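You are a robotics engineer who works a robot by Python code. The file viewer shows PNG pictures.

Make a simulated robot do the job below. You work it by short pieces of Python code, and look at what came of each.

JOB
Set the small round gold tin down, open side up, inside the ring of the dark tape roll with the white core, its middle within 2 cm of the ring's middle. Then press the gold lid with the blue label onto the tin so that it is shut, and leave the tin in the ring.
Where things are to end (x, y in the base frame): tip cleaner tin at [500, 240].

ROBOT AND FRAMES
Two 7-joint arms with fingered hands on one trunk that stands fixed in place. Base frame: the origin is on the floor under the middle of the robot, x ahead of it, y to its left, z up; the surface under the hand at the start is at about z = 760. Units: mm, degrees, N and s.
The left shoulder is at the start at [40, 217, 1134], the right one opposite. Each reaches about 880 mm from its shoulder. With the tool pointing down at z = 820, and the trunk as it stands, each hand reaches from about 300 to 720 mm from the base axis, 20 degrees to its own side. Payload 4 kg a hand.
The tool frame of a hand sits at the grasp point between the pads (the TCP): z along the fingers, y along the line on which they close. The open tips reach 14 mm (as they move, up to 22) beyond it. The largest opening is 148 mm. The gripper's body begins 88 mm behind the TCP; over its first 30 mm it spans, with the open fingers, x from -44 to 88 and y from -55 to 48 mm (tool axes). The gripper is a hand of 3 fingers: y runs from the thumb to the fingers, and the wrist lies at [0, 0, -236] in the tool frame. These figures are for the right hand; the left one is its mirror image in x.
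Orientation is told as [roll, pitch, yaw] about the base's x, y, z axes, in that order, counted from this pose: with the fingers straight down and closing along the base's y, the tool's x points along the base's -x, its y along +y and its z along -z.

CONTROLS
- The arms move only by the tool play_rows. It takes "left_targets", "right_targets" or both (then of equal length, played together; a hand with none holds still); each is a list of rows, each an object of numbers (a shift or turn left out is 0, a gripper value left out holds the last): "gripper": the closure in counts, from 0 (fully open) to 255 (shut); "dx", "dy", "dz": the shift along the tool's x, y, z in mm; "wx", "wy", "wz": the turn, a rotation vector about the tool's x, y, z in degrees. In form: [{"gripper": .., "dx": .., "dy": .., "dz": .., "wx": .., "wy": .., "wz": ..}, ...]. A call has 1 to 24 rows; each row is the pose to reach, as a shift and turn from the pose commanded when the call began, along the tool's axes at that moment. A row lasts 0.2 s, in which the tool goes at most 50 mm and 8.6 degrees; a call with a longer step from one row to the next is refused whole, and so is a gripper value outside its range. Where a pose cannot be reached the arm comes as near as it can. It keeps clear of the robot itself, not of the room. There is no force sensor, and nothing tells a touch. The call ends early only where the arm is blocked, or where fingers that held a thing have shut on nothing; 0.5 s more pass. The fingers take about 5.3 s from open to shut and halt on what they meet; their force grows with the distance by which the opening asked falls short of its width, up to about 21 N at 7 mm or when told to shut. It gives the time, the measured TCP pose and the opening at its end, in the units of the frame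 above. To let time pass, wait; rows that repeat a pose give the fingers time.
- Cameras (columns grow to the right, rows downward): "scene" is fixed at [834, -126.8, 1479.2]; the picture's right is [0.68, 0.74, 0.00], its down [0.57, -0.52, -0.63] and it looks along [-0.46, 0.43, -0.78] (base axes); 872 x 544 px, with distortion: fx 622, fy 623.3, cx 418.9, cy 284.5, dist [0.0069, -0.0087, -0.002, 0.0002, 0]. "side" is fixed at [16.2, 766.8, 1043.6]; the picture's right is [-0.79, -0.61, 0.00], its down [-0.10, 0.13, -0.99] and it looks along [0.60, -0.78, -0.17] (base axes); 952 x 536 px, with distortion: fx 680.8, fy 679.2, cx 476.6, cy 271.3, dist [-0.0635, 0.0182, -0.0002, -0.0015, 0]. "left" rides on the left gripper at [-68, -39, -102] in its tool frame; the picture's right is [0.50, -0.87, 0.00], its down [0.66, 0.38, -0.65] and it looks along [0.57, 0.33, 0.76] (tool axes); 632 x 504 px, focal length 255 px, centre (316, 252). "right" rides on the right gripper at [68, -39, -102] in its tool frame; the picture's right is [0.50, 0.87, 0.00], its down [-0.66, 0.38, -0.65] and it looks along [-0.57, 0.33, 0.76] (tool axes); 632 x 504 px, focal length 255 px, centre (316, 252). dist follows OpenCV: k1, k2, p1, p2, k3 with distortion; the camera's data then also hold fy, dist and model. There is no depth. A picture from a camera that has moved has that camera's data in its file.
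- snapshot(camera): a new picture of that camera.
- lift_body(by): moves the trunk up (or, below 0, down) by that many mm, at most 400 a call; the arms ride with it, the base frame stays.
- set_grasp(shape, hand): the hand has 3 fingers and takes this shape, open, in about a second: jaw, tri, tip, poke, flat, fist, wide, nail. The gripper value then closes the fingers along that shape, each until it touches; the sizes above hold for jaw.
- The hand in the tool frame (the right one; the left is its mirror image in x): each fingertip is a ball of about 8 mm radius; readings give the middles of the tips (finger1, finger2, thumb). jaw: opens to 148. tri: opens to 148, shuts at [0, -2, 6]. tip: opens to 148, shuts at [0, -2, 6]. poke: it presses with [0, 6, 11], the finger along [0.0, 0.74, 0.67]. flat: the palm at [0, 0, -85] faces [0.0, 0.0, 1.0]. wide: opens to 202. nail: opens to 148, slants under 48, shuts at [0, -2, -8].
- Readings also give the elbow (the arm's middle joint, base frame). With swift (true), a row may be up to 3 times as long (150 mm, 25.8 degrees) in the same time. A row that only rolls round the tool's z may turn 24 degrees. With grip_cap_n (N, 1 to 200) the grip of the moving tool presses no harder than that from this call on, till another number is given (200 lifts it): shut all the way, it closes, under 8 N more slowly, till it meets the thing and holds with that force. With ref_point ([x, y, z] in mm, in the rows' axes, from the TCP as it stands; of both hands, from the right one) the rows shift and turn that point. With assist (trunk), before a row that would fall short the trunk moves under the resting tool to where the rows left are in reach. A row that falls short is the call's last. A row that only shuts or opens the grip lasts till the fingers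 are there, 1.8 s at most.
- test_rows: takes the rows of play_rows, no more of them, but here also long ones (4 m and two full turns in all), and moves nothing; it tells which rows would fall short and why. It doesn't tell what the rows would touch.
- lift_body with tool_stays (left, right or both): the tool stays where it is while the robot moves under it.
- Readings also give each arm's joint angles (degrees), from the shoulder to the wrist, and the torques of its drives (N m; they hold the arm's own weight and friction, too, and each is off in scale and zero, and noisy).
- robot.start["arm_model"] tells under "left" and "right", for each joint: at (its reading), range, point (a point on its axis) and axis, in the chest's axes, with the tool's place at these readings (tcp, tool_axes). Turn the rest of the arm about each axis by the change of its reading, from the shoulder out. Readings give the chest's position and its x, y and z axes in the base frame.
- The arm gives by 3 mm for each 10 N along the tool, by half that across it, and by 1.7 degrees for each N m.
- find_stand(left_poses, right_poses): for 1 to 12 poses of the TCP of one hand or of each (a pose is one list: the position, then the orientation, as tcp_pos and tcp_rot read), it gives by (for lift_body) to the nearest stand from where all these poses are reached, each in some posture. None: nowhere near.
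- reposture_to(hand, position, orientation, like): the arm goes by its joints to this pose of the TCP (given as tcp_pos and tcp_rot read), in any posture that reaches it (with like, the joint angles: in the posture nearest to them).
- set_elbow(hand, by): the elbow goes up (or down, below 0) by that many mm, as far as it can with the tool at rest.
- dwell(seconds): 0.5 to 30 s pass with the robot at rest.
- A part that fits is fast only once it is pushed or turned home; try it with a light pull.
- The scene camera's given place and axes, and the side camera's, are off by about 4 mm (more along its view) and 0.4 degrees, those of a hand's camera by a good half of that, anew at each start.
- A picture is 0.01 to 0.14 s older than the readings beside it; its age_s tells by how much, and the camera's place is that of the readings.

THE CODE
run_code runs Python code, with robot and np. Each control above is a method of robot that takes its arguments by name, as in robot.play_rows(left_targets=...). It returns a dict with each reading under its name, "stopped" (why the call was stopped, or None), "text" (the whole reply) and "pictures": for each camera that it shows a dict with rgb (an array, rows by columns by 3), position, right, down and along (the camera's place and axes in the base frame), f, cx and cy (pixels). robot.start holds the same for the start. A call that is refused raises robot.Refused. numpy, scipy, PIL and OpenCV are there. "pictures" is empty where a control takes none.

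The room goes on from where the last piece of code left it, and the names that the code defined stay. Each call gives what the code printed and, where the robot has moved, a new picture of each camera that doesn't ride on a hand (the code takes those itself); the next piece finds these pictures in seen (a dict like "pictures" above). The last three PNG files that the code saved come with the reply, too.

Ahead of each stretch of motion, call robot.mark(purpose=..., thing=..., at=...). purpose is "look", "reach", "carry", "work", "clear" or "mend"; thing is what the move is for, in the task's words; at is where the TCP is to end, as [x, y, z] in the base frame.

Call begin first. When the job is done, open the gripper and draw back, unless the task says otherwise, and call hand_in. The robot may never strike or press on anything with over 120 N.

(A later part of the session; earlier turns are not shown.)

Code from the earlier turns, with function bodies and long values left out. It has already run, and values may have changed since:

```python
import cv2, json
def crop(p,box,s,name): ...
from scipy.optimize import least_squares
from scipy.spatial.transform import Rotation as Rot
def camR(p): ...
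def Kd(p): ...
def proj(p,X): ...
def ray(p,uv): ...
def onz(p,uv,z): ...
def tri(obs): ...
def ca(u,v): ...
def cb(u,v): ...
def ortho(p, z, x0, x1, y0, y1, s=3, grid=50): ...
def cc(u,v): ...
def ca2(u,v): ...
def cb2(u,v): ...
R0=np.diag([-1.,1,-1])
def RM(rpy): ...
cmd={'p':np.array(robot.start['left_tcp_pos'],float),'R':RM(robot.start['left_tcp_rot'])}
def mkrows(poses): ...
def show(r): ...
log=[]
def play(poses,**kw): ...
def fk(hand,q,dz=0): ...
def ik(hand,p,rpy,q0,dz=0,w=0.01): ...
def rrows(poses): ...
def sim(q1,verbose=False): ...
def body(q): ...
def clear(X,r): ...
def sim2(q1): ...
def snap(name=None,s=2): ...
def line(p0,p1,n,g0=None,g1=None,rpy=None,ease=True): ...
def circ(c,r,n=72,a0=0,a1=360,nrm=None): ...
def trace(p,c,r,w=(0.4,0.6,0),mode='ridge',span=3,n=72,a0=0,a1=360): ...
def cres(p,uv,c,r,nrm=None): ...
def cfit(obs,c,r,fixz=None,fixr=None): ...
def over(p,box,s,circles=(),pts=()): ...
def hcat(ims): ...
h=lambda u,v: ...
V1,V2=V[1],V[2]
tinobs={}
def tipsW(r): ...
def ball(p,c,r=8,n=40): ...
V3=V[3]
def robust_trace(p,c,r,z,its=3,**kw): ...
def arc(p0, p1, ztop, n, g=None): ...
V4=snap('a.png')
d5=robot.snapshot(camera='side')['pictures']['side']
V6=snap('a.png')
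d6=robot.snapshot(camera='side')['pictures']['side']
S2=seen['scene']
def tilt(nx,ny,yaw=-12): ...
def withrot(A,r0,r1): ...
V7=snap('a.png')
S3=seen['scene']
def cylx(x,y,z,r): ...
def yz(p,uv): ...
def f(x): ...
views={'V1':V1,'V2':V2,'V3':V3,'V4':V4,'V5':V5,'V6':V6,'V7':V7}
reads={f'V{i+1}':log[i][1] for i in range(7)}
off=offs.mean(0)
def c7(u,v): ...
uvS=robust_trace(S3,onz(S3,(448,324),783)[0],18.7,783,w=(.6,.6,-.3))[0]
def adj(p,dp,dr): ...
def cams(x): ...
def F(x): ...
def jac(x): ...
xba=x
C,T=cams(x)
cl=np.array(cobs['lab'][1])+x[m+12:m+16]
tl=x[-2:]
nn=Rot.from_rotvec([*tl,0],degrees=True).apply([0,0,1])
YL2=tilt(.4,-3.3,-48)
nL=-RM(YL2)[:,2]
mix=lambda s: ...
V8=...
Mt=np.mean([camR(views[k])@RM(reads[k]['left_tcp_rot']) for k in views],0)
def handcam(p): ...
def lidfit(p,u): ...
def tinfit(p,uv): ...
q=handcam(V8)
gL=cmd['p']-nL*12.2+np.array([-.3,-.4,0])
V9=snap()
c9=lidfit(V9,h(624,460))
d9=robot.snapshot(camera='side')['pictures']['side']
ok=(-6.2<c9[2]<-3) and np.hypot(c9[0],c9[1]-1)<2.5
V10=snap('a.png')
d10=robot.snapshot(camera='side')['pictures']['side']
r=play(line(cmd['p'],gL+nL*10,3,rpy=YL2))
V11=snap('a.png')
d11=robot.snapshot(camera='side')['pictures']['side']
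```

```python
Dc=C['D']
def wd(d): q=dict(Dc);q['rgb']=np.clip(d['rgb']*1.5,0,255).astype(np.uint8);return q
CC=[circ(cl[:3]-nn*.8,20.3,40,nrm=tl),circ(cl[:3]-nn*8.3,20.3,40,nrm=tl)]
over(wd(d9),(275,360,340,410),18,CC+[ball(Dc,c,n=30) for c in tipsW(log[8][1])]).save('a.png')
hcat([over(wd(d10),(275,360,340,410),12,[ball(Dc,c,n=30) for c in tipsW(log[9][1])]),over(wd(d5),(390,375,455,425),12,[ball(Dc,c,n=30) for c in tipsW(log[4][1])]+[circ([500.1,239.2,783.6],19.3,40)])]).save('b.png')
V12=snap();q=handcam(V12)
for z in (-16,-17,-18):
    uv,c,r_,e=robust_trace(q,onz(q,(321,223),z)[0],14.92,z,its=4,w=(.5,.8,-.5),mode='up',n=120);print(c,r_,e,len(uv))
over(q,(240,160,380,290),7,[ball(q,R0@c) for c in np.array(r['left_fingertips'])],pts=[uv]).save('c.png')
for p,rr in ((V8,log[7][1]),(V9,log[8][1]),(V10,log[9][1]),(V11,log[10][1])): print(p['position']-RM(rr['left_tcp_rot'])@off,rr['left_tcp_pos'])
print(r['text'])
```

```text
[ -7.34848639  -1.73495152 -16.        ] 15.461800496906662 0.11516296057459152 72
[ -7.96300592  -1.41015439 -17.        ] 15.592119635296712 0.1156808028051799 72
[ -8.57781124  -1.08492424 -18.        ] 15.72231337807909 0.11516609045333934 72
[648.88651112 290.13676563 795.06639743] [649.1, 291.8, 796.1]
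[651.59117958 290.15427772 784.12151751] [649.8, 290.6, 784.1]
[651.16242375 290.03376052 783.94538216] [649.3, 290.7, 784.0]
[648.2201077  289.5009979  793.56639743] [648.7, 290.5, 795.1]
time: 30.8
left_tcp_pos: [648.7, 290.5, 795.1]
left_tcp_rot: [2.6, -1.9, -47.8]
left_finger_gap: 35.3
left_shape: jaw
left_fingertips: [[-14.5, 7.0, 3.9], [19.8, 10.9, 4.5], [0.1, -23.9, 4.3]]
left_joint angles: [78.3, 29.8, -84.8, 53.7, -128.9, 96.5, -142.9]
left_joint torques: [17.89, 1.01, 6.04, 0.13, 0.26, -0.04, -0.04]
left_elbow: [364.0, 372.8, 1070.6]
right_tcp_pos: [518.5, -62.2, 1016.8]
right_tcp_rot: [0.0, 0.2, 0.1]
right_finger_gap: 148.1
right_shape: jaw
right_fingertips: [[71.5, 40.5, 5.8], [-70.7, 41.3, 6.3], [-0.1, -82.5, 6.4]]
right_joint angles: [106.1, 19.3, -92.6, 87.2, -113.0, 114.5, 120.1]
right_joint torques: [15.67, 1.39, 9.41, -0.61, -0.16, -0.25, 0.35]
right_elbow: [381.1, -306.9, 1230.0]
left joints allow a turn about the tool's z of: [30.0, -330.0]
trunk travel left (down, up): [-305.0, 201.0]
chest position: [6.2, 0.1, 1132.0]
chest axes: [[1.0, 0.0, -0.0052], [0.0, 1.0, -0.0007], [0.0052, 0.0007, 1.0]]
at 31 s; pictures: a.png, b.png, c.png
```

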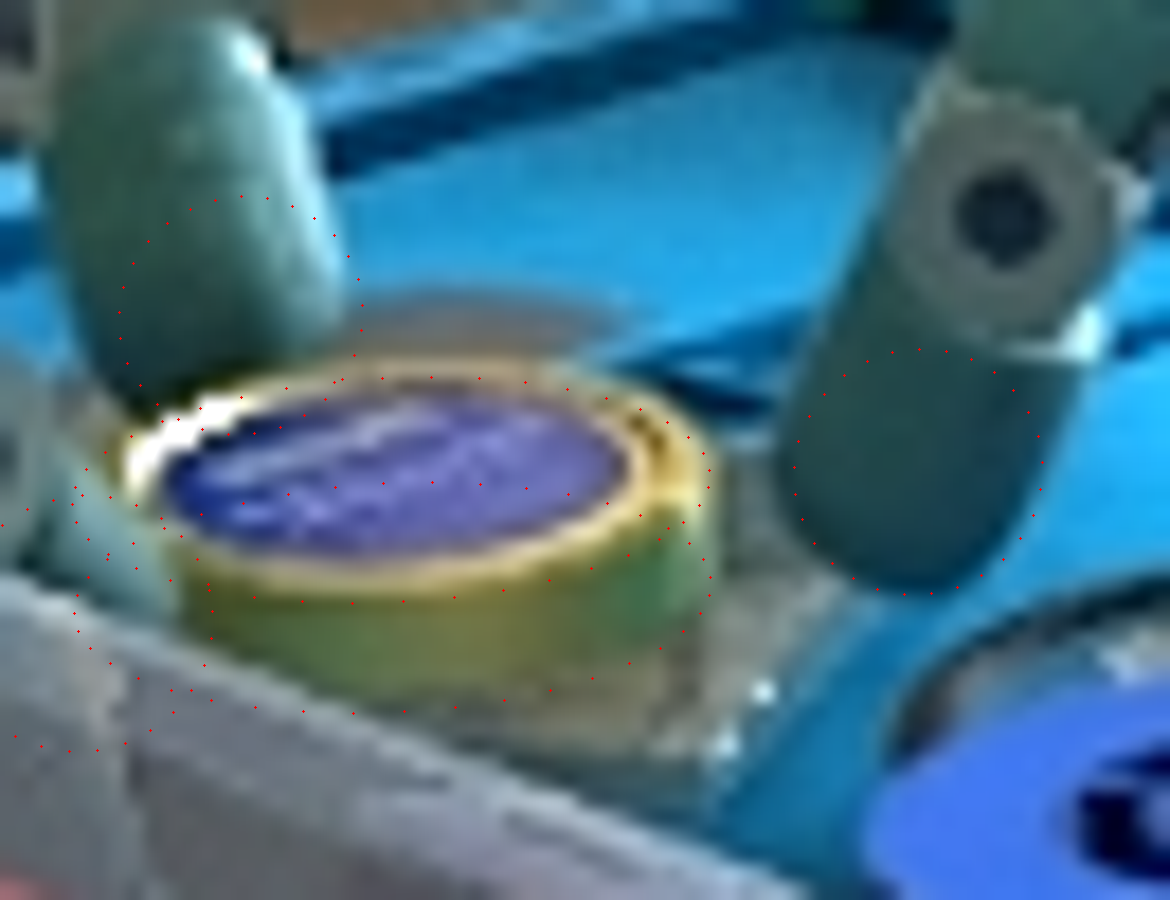

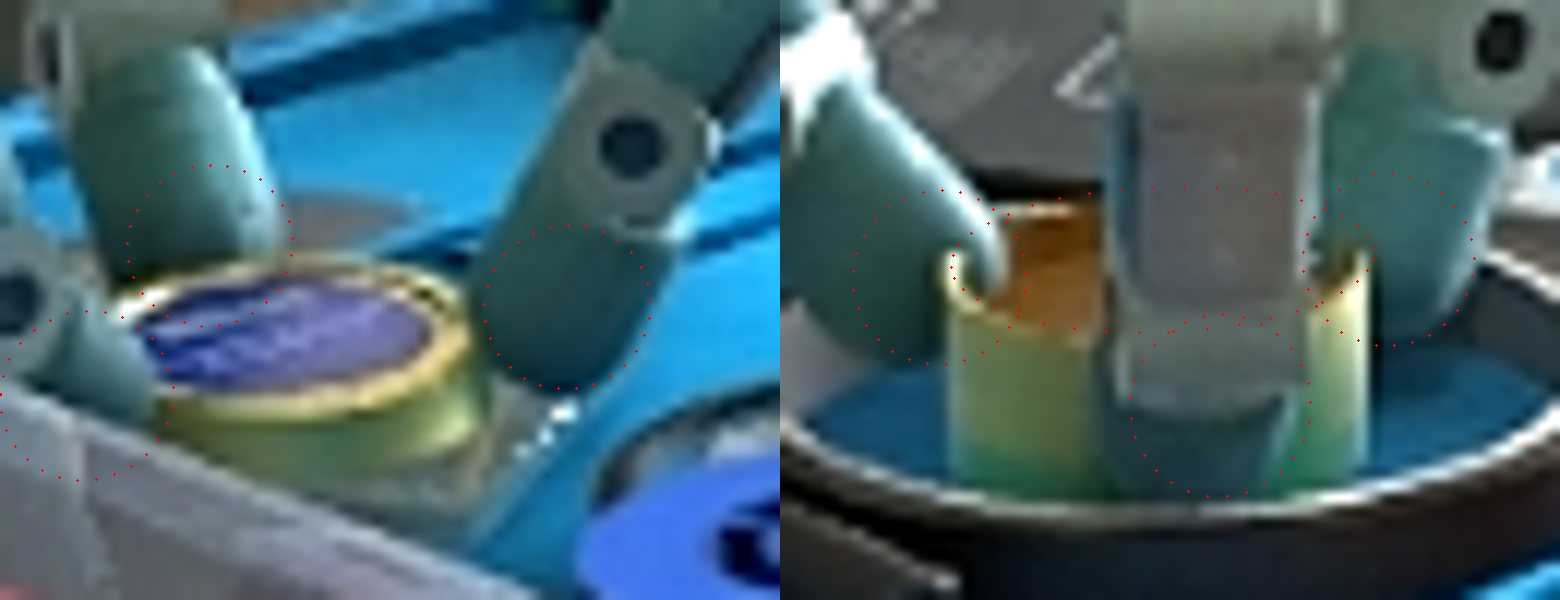

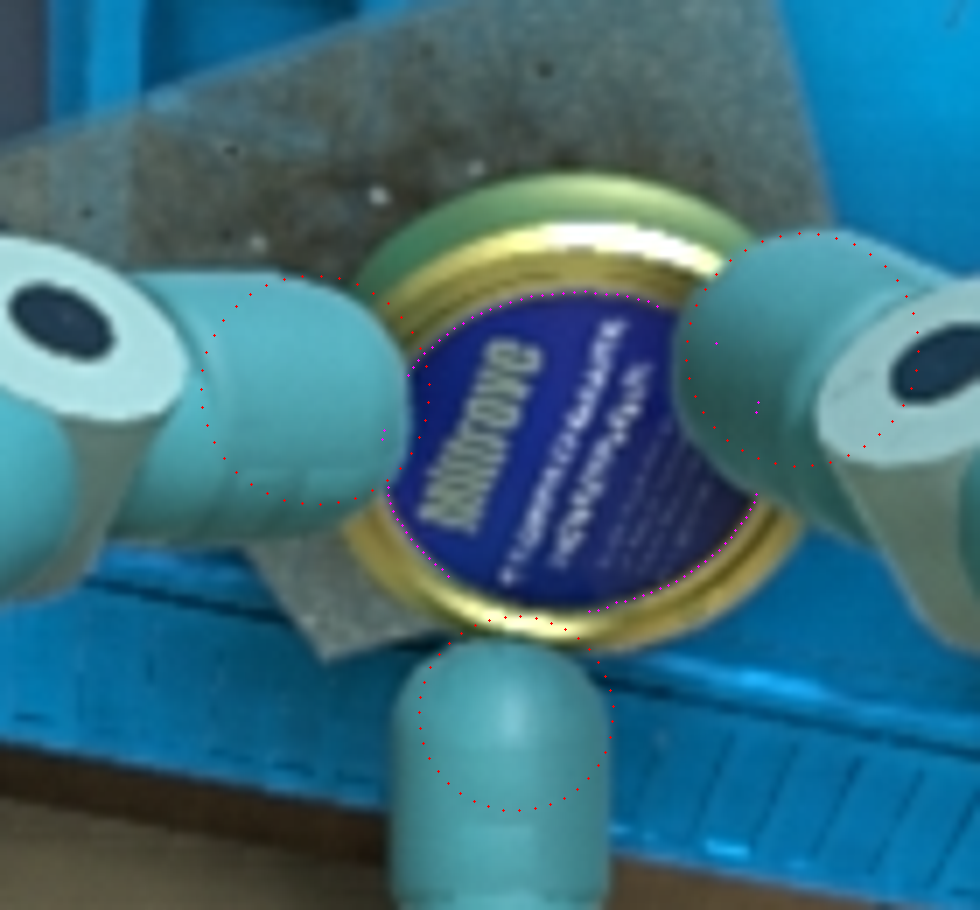

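```python
def avgside(n=4):
    a=np.mean([robot.snapshot(camera='side')['pictures']['side']['rgb'].astype(float) for i in range(n)],0);return {'rgb':a}
d12=avgside()
s=least_squares(lambda x:cres(q,uv,x[:3]-100,14.92,x[3:5]-100),np.array([-5,-3,-12,0,0])+100.,loss='soft_l1',f_scale=.2,diff_step=1e-4);print(s.x-100,np.median(abs(s.fun)))
over(wd(d12),(275,360,340,410),18,CC+[ball(Dc,c,n=30) for c in tipsW(log[10][1])]).save('a.png')
sc=robot.snapshot(camera='scene')['pictures']['scene']
hcat([over(S2,(520,335,600,410),9),over(sc,(520,335,600,410),9)]).save('b.png')
print(np.abs(V12['rgb'].astype(int)-V11['rgb']).mean())
```

```text
[ -4.60293208  -3.25895113 -11.4986035    0.85633469  -0.6337179 ] 0.06200089695762531
1.3888972607327037
at 31 s; pictures: a.png, b.png
```

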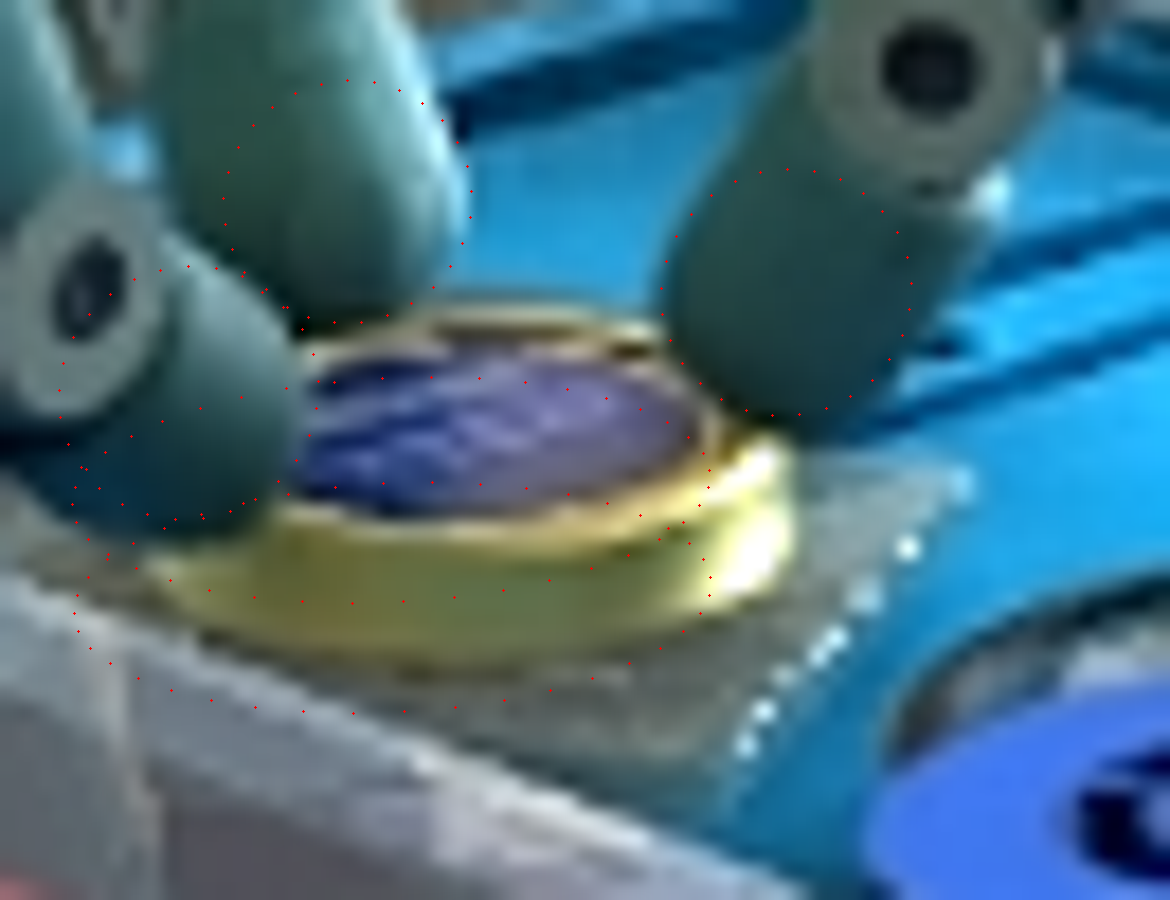

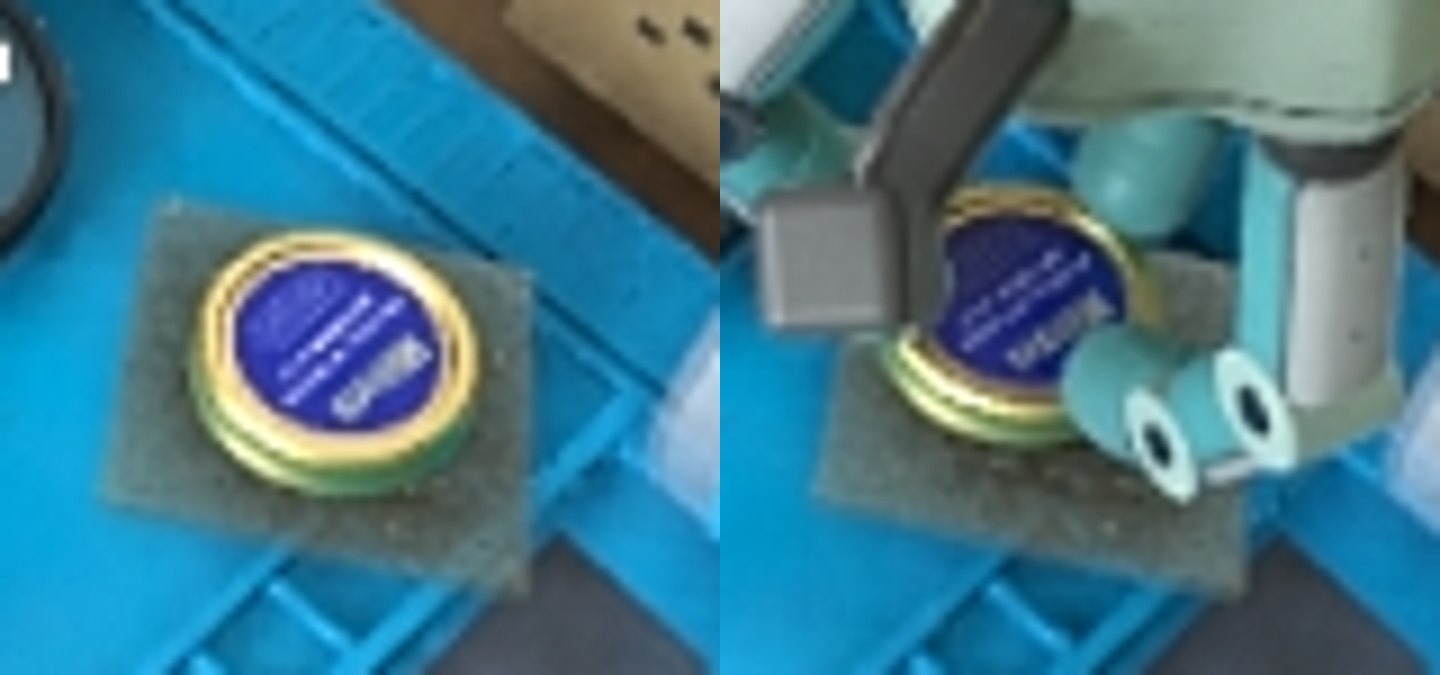

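```python
def lidfit2(p,x0):
    q=handcam(p);x=np.array(x0,float)
    for it in range(4):
        uv=trace(q,x[:3],14.92,w=(.5,.8,-.5),mode='up',span=3 if it==0 else 2,n=160)
        c0=proj(q,x[:3])[0];dd=uv-c0;o=uv+2.0*dd/np.linalg.norm(dd,axis=1)[:,None]
        px=q['rgb'][o[:,1].round().astype(int),o[:,0].round().astype(int)].astype(int);uv=uv[px[:,0]>px[:,1]-8]
        s=least_squares(lambda x:cres(q,uv,x[:3]-100,14.92,x[3:5]-100),x+100.,loss='soft_l1',f_scale=.15,diff_step=1e-4);x=s.x-100
    print('lid',x.round(2),len(uv),np.median(abs(s.fun)).round(2));return x,uv
c12,_=lidfit2(V12,[-4.6,-3.2,-11.5,0,0])
Y2=[0,0,-48]
robot.mark(purpose='carry',thing='gold lid with the blue label',at=[505,237,800])
r=play(withrot(line(cmd['p'],[646,289.5,808],4),YL2,Y2))
V13=snap();c13,_=lidfit2(V13,c12)
over(wd(avgside()),(265,345,350,410),14).save('b.png')
hcat([over(V12,(240,160,380,290),5),over(V13,(240,160,380,290),5)]).save('c.png')
```

```text
lid [ -5.17  -2.93 -12.3    2.54   0.49] 99 0.18
cmd [646.  289.5 808. ]
stopped None
time 32.1
left_tcp_pos [645.4, 288.4, 808.6]
left_tcp_rot [0.2, 0.0, -47.8]
left_finger_gap 34.0
left_fingertips [[-14.5, 7.0, 3.9], [20.0, 11.1, 5.5], [0.1, -23.9, 4.3]]
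left_joint angles [80.5, 27.9, -86.4, 49.2, -127.1, 100.6, -147.5]
left_joint torques [18.28, 0.75, 5.93, 0.17, 0.29, 0.09, -0.01]
left_elbow [371.0, 363.6, 1080.7]
chest position [6.4, 0.1, 1132.1]
lid [ -5.15  -3.12 -12.85   2.16   1.49] 101 0.28
at 32 s; pictures: scene, side, b.png, c.png
```

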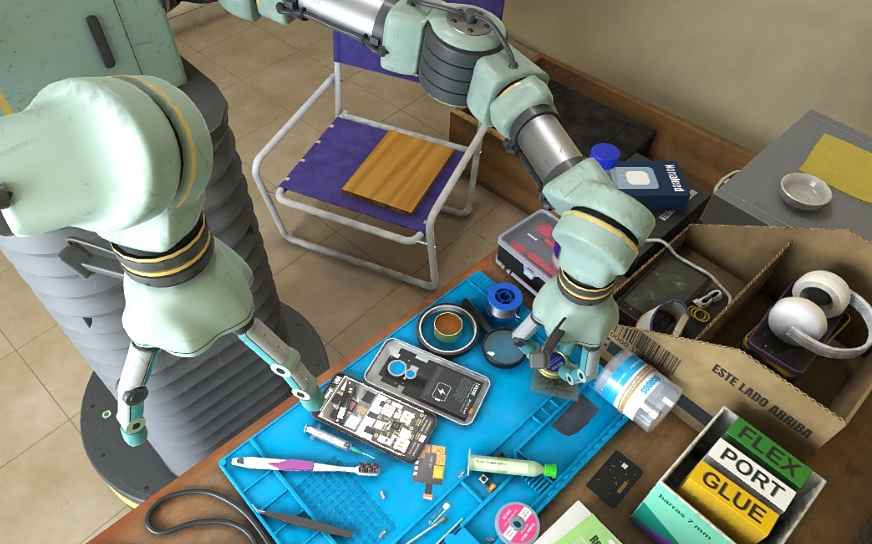

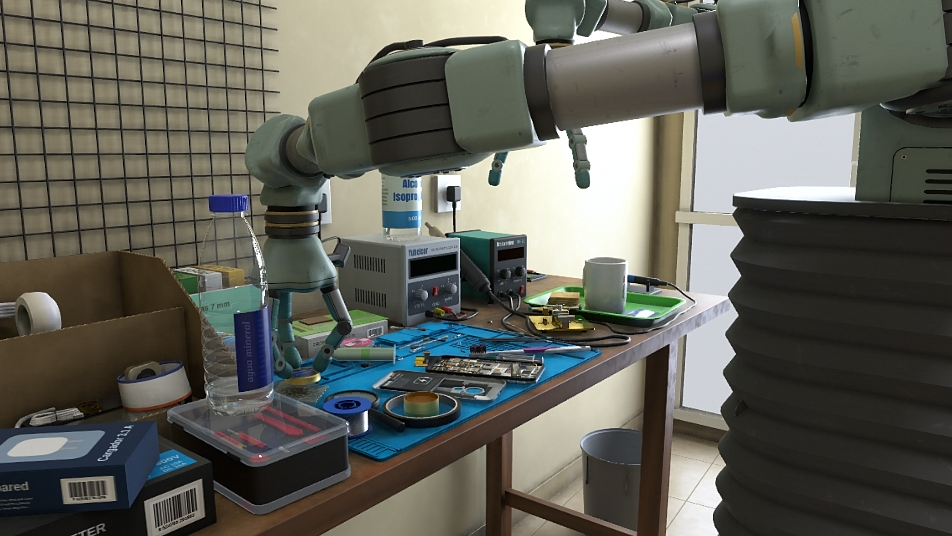

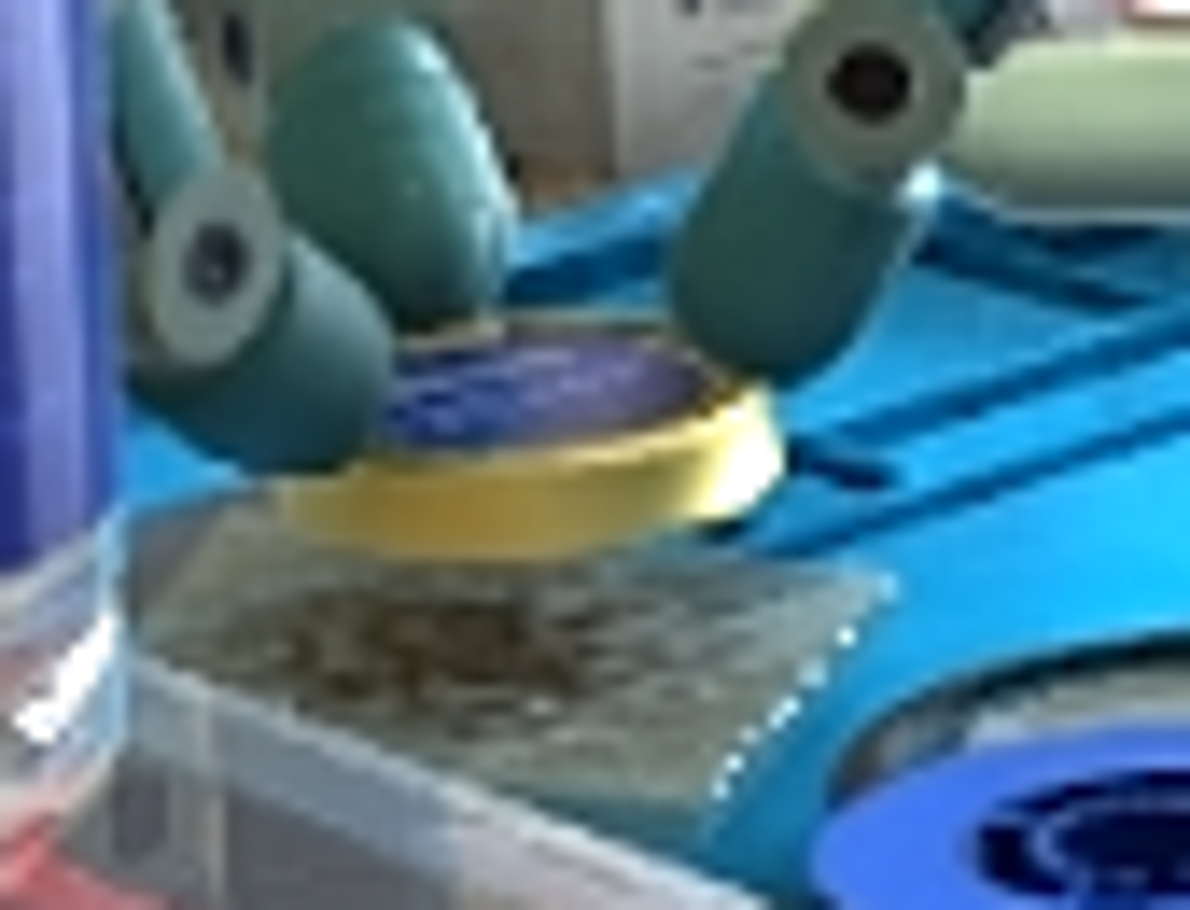

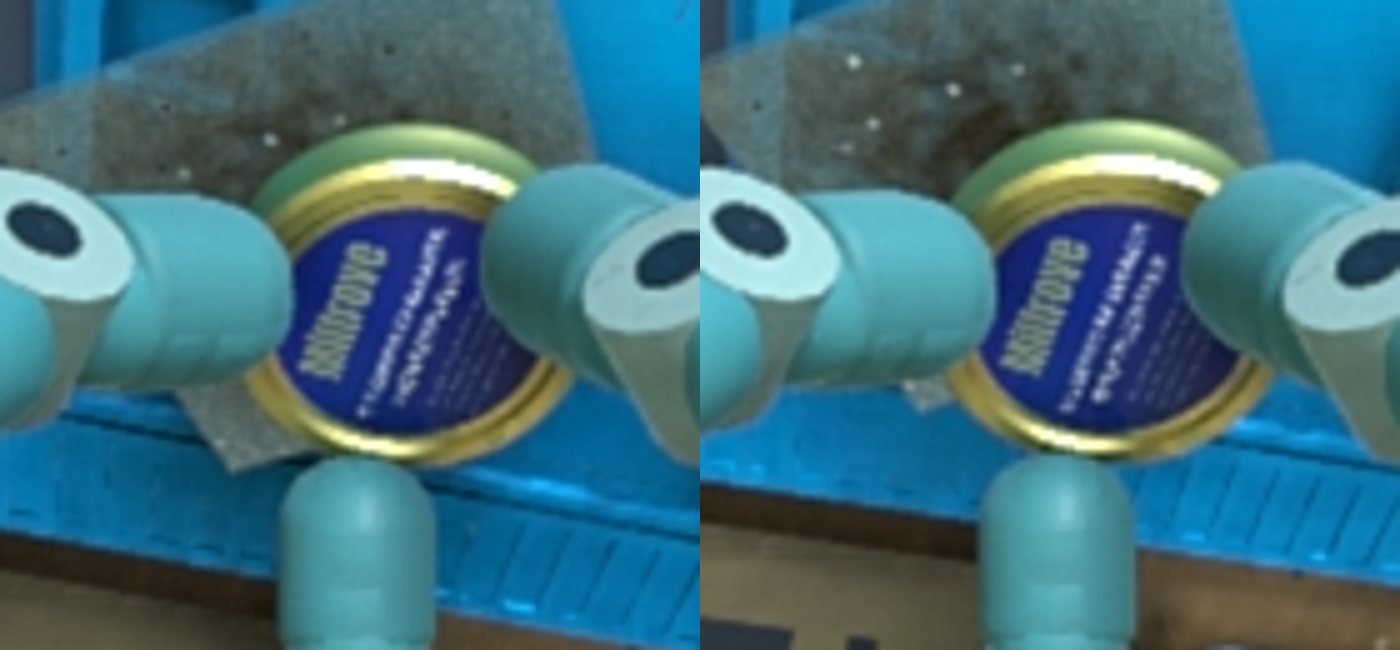

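```python
robot.mark(purpose='carry',thing='gold lid with the blue label',at=[504.5,237.5,800])
A=line(cmd['p'],[504.5,237.5,812],9)
A=[(a[0]+[0,0,7*np.sin(np.pi*(i+1)/9)],Y2,None) for i,a in enumerate(A)]
r=play(A)
V14=snap();c14,uv14=lidfit2(V14,c13)
d14=avgside(2)
over(wd(d14),(385,365,460,425),16).save('b.png')
over(V14,(260,155,380,275),9).save('c.png')
sc=robot.snapshot(camera='scene')['pictures']['scene'];over(sc,(410,290,490,360),12).save('a.png')
```

```text
cmd [504.5 237.5 812. ]
stopped None
time 34.2
left_tcp_pos [505.5, 238.1, 812.3]
left_tcp_rot [0.0, -0.1, -48.0]
left_finger_gap 34.0
left_fingertips [[-14.5, 7.0, 3.9], [20.0, 11.1, 5.5], [0.1, -23.9, 4.3]]
left_joint angles [75.9, 43.8, -84.2, 99.3, -134.4, 106.0, -116.3]
left_joint torques [13.51, 2.63, 8.86, 1.0, 0.3, -0.04, 0.04]
left_elbow [317.4, 447.8, 1067.8]
chest position [4.5, 1.8, 1132.1]
lid [ -4.69  -3.44 -12.22   1.02   0.22] 102 0.1
at 34 s; pictures: scene, side, b.png, c.png, a.png
```

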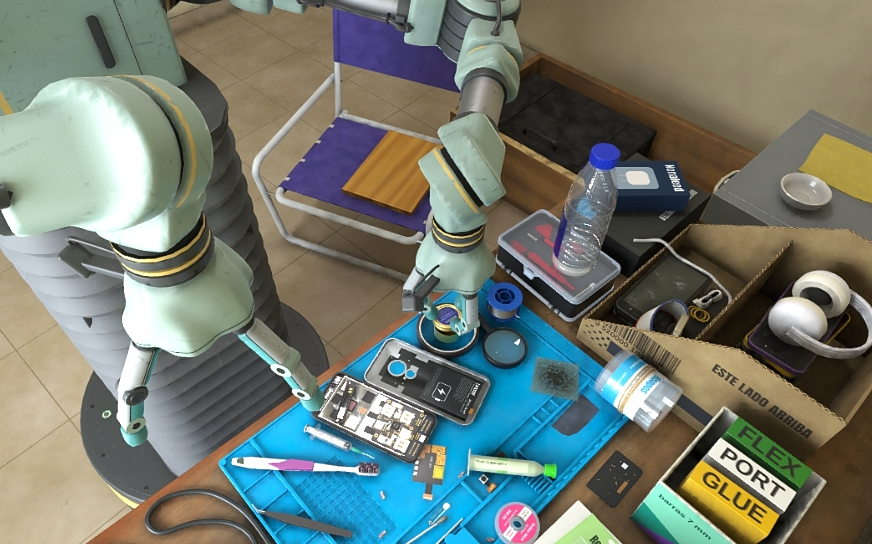

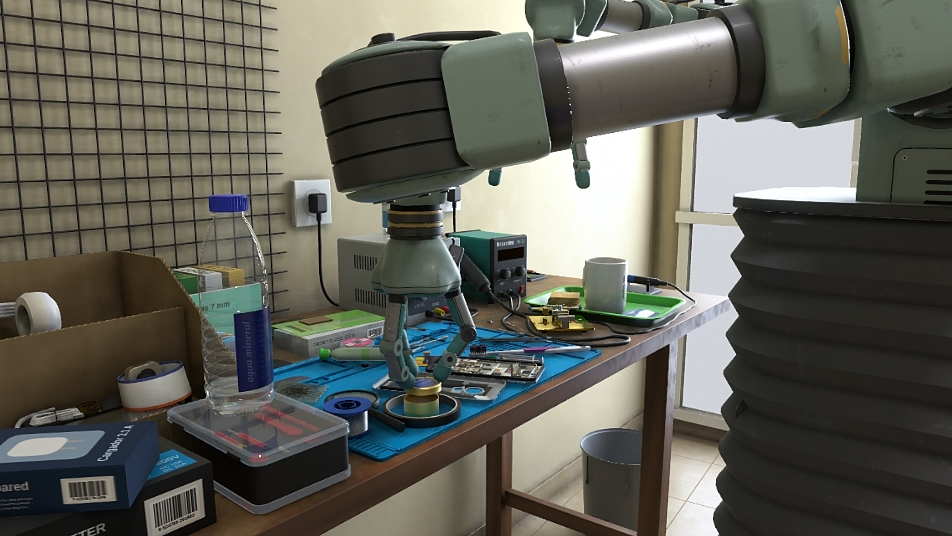

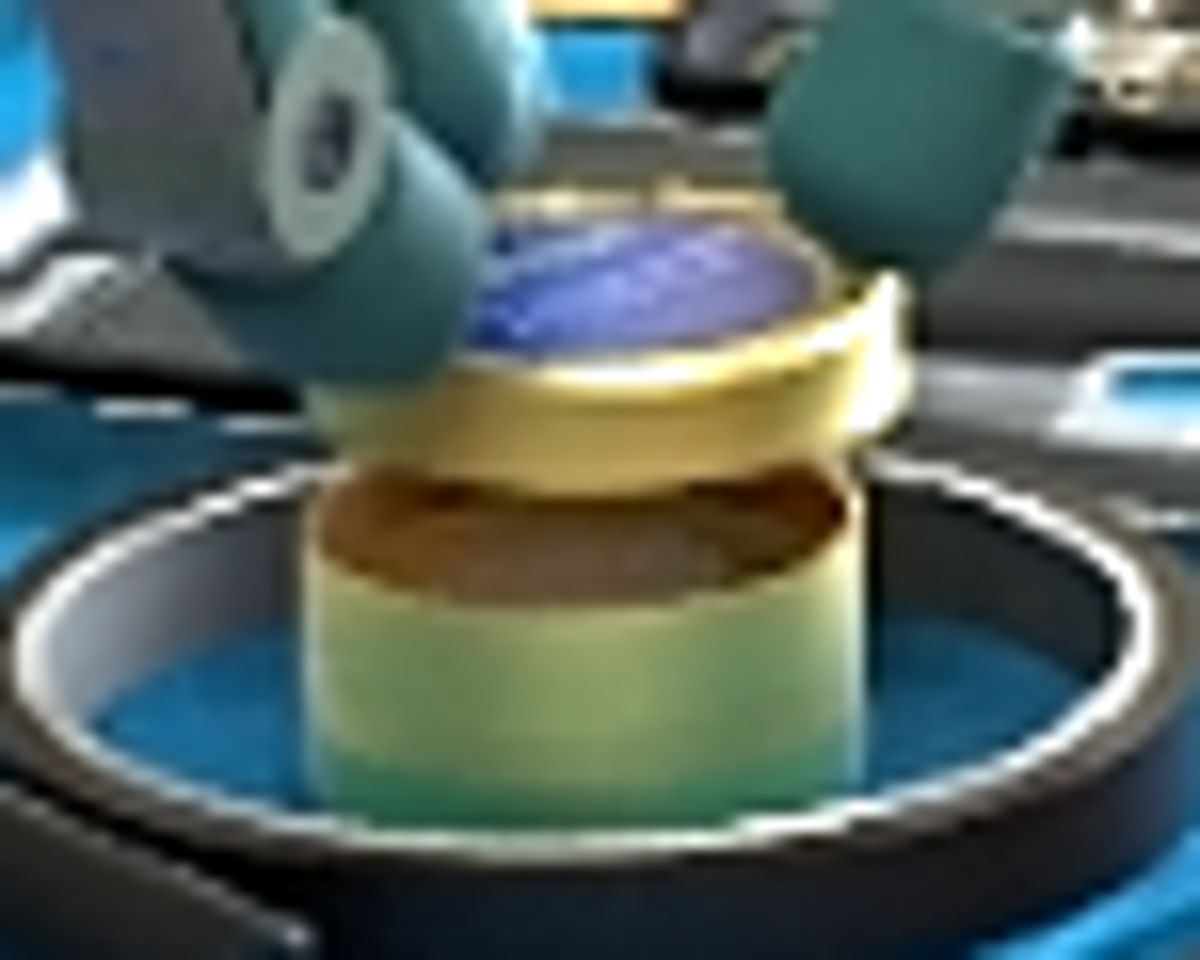

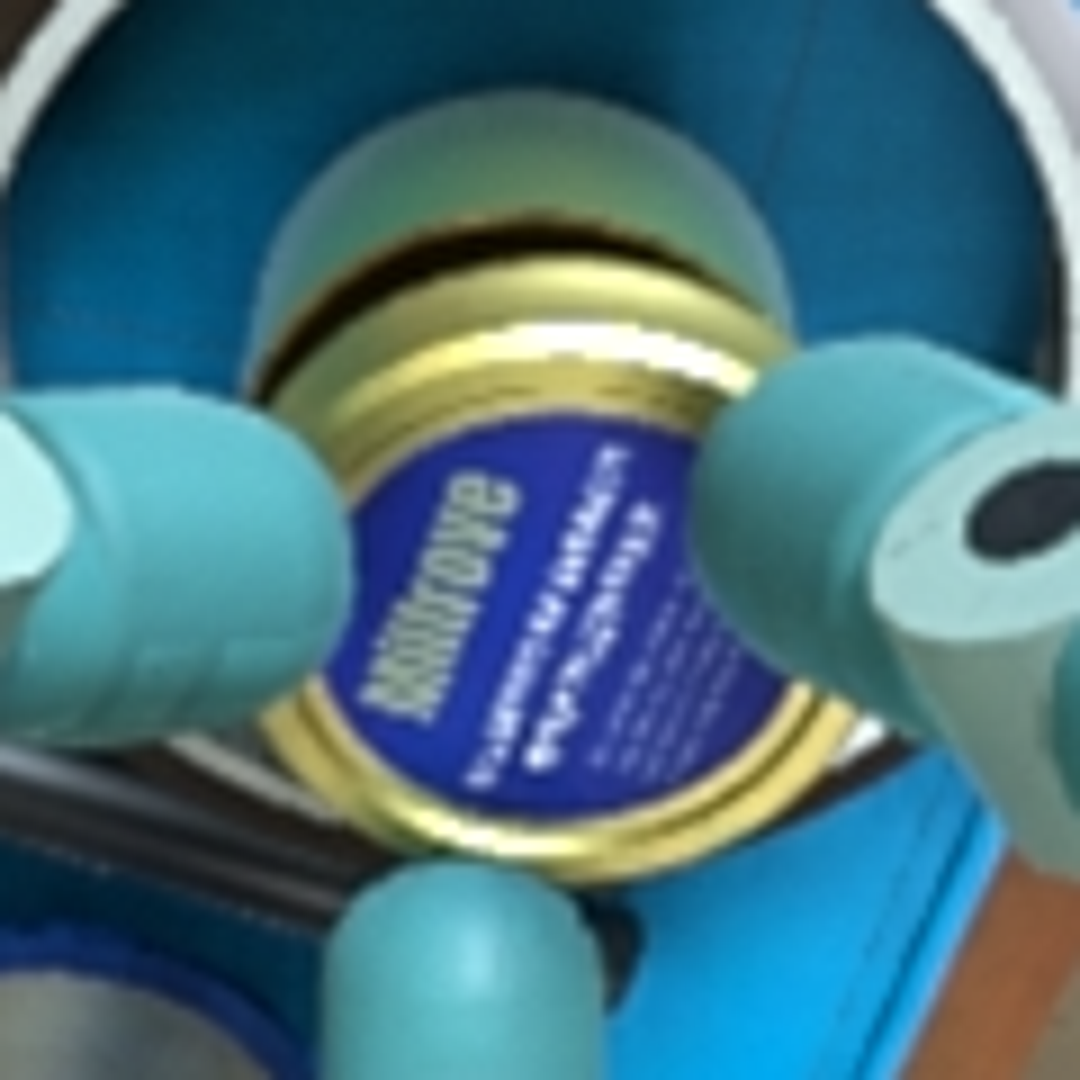

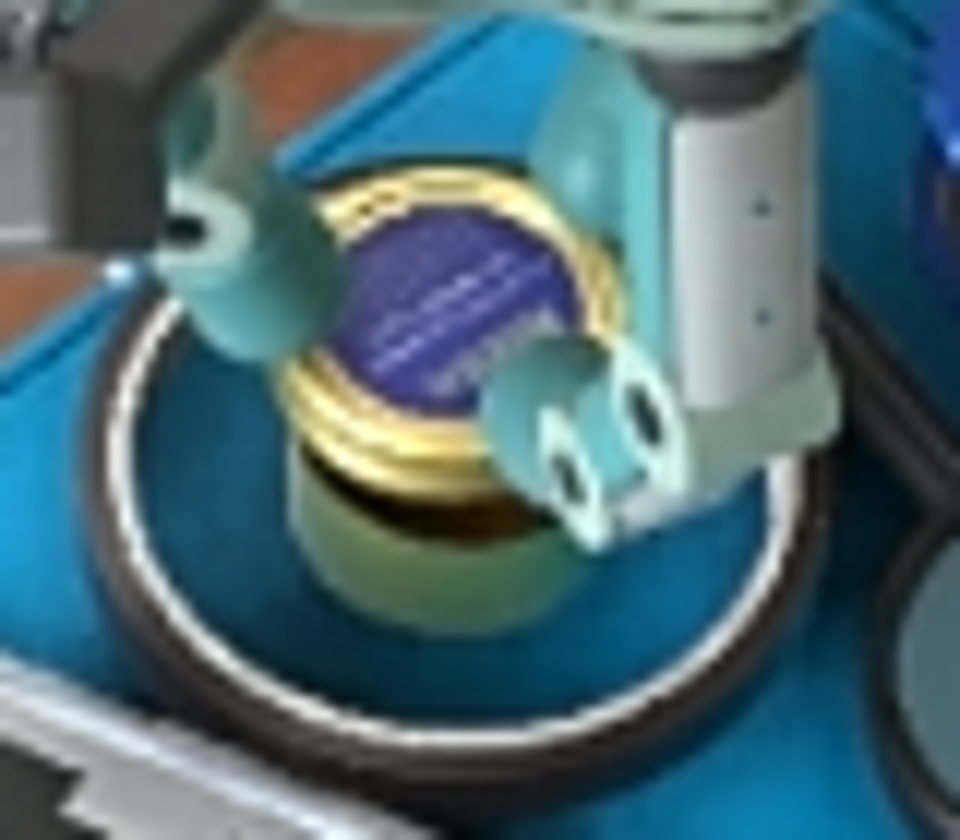

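```python
def fitc(q,uv,r,x0,z=None):
    if z is None:
        s=least_squares(lambda x:cres(q,uv,x-100,r),np.array(x0)+100.,loss='soft_l1',f_scale=.15,diff_step=1e-4);return s.x-100
    s=least_squares(lambda x:cres(q,uv,np.r_[x-100,z],r),np.array(x0[:2])+100.,loss='soft_l1',f_scale=.15,diff_step=1e-4);return np.r_[s.x-100,z]
def ringfit(p,x0):
    q=handcam(p);x=np.array(x0,float)
    for it in range(4):
        uv=trace(q,x,39.75,w=(1,0,0),mode='down',span=4 if it==0 else 2,n=180)
        if it>1: uv=uv[abs(cres(q,uv,x,39.75))<.5]
        x=fitc(q,uv,39.75,x)
    return x,uv
Rz=lambda a:Rot.from_euler('z',a,degrees=True).as_matrix()
rg6,_=ringfit(V6,[-1.5,1.5,-42]);t6=tinfit(V6,tinobs['V6']);dt=Rz(-12)@(t6-rg6);print('tin-ring (base)',dt,rg6,t6)
rg,uvr=ringfit(V14,[-4.7,-2.5,-38]);th=rg+Rz(48)@dt;print('tin in hand',th,'lid',c14)
q=handcam(V14)
uvb6=trace(handcam(V6),t6-[0,0,18.7],19.3,w=(1,.5,-.3),mode='down',n=60,a0=-90,a1=30);b6=fitc(handcam(V6),uvb6,19.3,t6,z=t6[2]-18.7)
uvb=trace(q,th-[0,0,18.7],19.3,w=(1,.5,-.3),mode='down',n=60,a0=-90,a1=30);b14=fitc(q,uvb,19.3,th,z=th[2]-18.7);print('bottom',b6-t6,b14-th)
print('shift needed (base)',Rz(-48)@(th-c14[:3]))
over(q,(260,155,380,275),9,[circ(th,19.3),circ(c14[:3]-[0,0,8.3],20.4),circ(c14[:3]-[0,0,.8],20.4)],pts=[uv14,uvb]).save('a.png')
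# side and scene: label centre relative to tin rim
Dq=dict(Dc);Dq['rgb']=d6['rgb'];Sq=dict(C['S']);Sq['rgb']=S3['rgb']
tS=fitc(Sq,uvS,18.76,[500,239],z=783.6);print('scene tin',tS)
zl=783.6+c14[2]-th[2]
lw=tS+Rz(-48)@(c14[:3]-th)
Sq['rgb']=sc['rgb'];over(Sq,(425,295,475,350),14,[circ(lw,14.92,30),circ(lw-[0,0,8.3],20.4,30),circ(tS,19.3,30)]).save('b.png')
o=np.array([0,0,1.0])
over(wd(d14),(395,370,450,420),20,[circ(lw+o,14.92,40),circ(lw+o-[0,0,8.3],20.4,40),circ(tS+o,19.3,40)]).save('c.png')
```

```text
tin-ring (base) [-0.23460678  0.60804266  8.68287026] [ -1.19472426   1.70709842 -41.12962855] [ -1.5506235    2.2530764  -32.44675829]
tin in hand [ -3.42385753  -1.85253948 -29.11370256] lid [ -4.68745592  -3.4427923  -12.22357536   1.02122288   0.21693696]
bottom [ -0.19113948   0.03543178 -18.7       ] [ -0.19046322   0.10084497 -18.7       ]
shift needed (base) [  2.02730052   0.12505023 -16.89012719]
scene tin [500.48238743 239.29139669 783.6       ]
at 34 s; pictures: a.png, b.png, c.png
```

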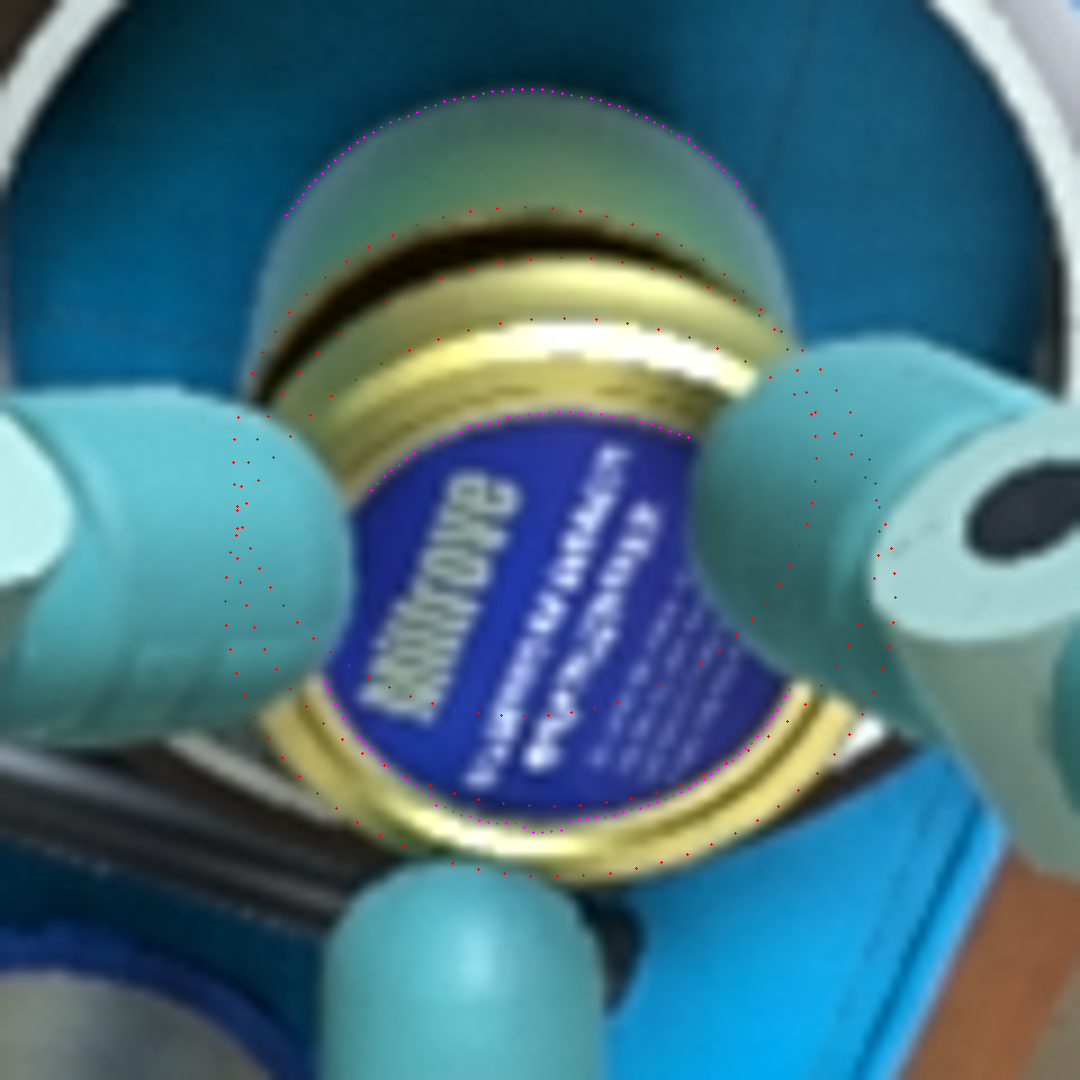

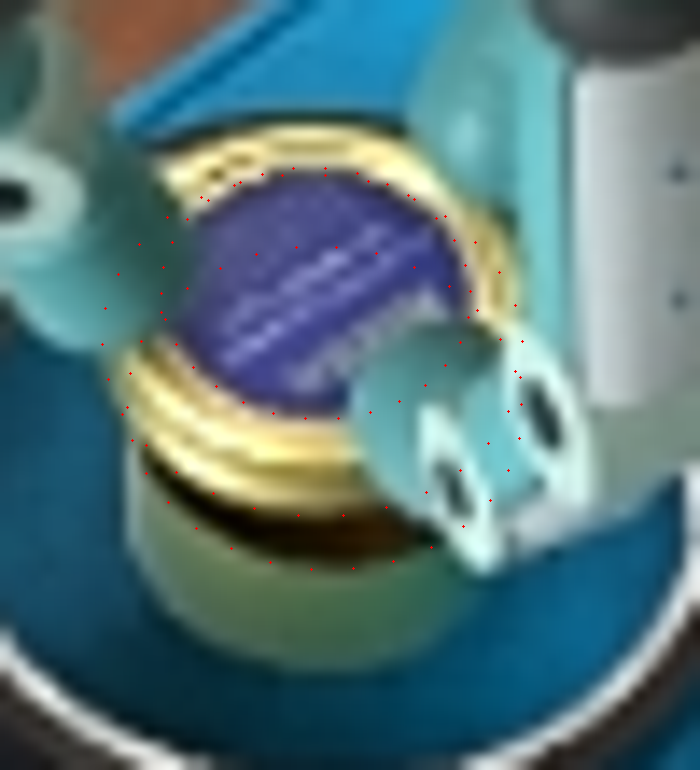

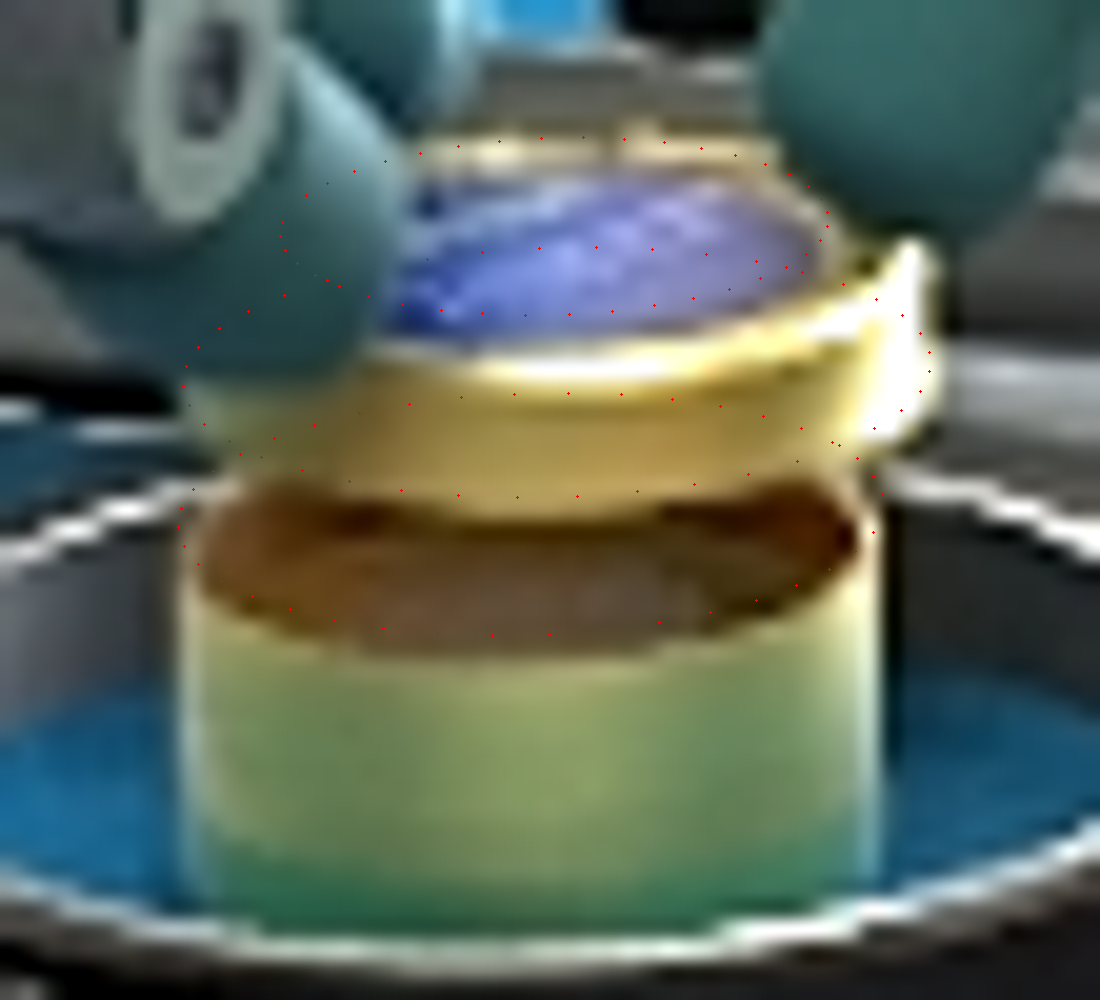

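```python
def state(cl0,rg0):
    p=snap();c,uv=lidfit2(p,cl0);rg,_=ringfit(p,rg0);th=rg+Rz(48)@dt;q=handcam(p)
    uvb=trace(q,th-[0,0,18.7],19.3,w=(1,.5,-.3),mode='down',n=60,a0=-80,a1=20);b=fitc(q,uvb,19.3,th,z=th[2]-18.7)
    mv=(b-th-(b6-t6));print('tin moved',mv.round(2),'tin in hand',th.round(2),'lid->tin (base)',(Rz(-48)@(th+mv-c[:3])).round(2))
    over(q,(260,155,380,275),8).save('a.png')
    over(wd(avgside(2)),(385,365,460,425),14).save('b.png')
    return c,rg,Rz(-48)@(th+mv-c[:3])
g=cmd['p']+[2.0,.1,-7]
robot.mark(purpose='carry',thing='gold lid with the blue label',at=[float(v) for v in g])
r=play(line(cmd['p'],g,3,rpy=Y2))
c15,rg15,sh=state(c14,rg+[-1.3,-1.5,7])
```

```text
cmd [506.5 237.6 805. ]
stopped None
time 35.2
left_tcp_pos [504.9, 238.7, 805.6]
left_tcp_rot [-0.2, 0.0, -47.9]
left_finger_gap 34.0
left_fingertips [[-14.5, 7.0, 3.9], [20.0, 11.1, 5.5], [0.1, -23.9, 4.3]]
left_joint angles [75.2, 43.6, -84.3, 98.5, -134.5, 105.2, -116.5]
left_joint torques [13.51, 1.26, 8.66, 1.13, 0.23, -0.16, 0.04]
left_elbow [316.1, 446.6, 1061.3]
chest position [4.6, 1.8, 1132.1]
lid [ -4.37  -3.62 -11.73   0.49  -0.34] 94 0.06
tin moved [-0.02  0.09  0.  ] tin in hand [ -3.44  -3.14 -22.04] lid->tin (base) [  1.03  -0.3  -10.31]
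at 35 s; pictures: scene, side, a.png, b.png
```

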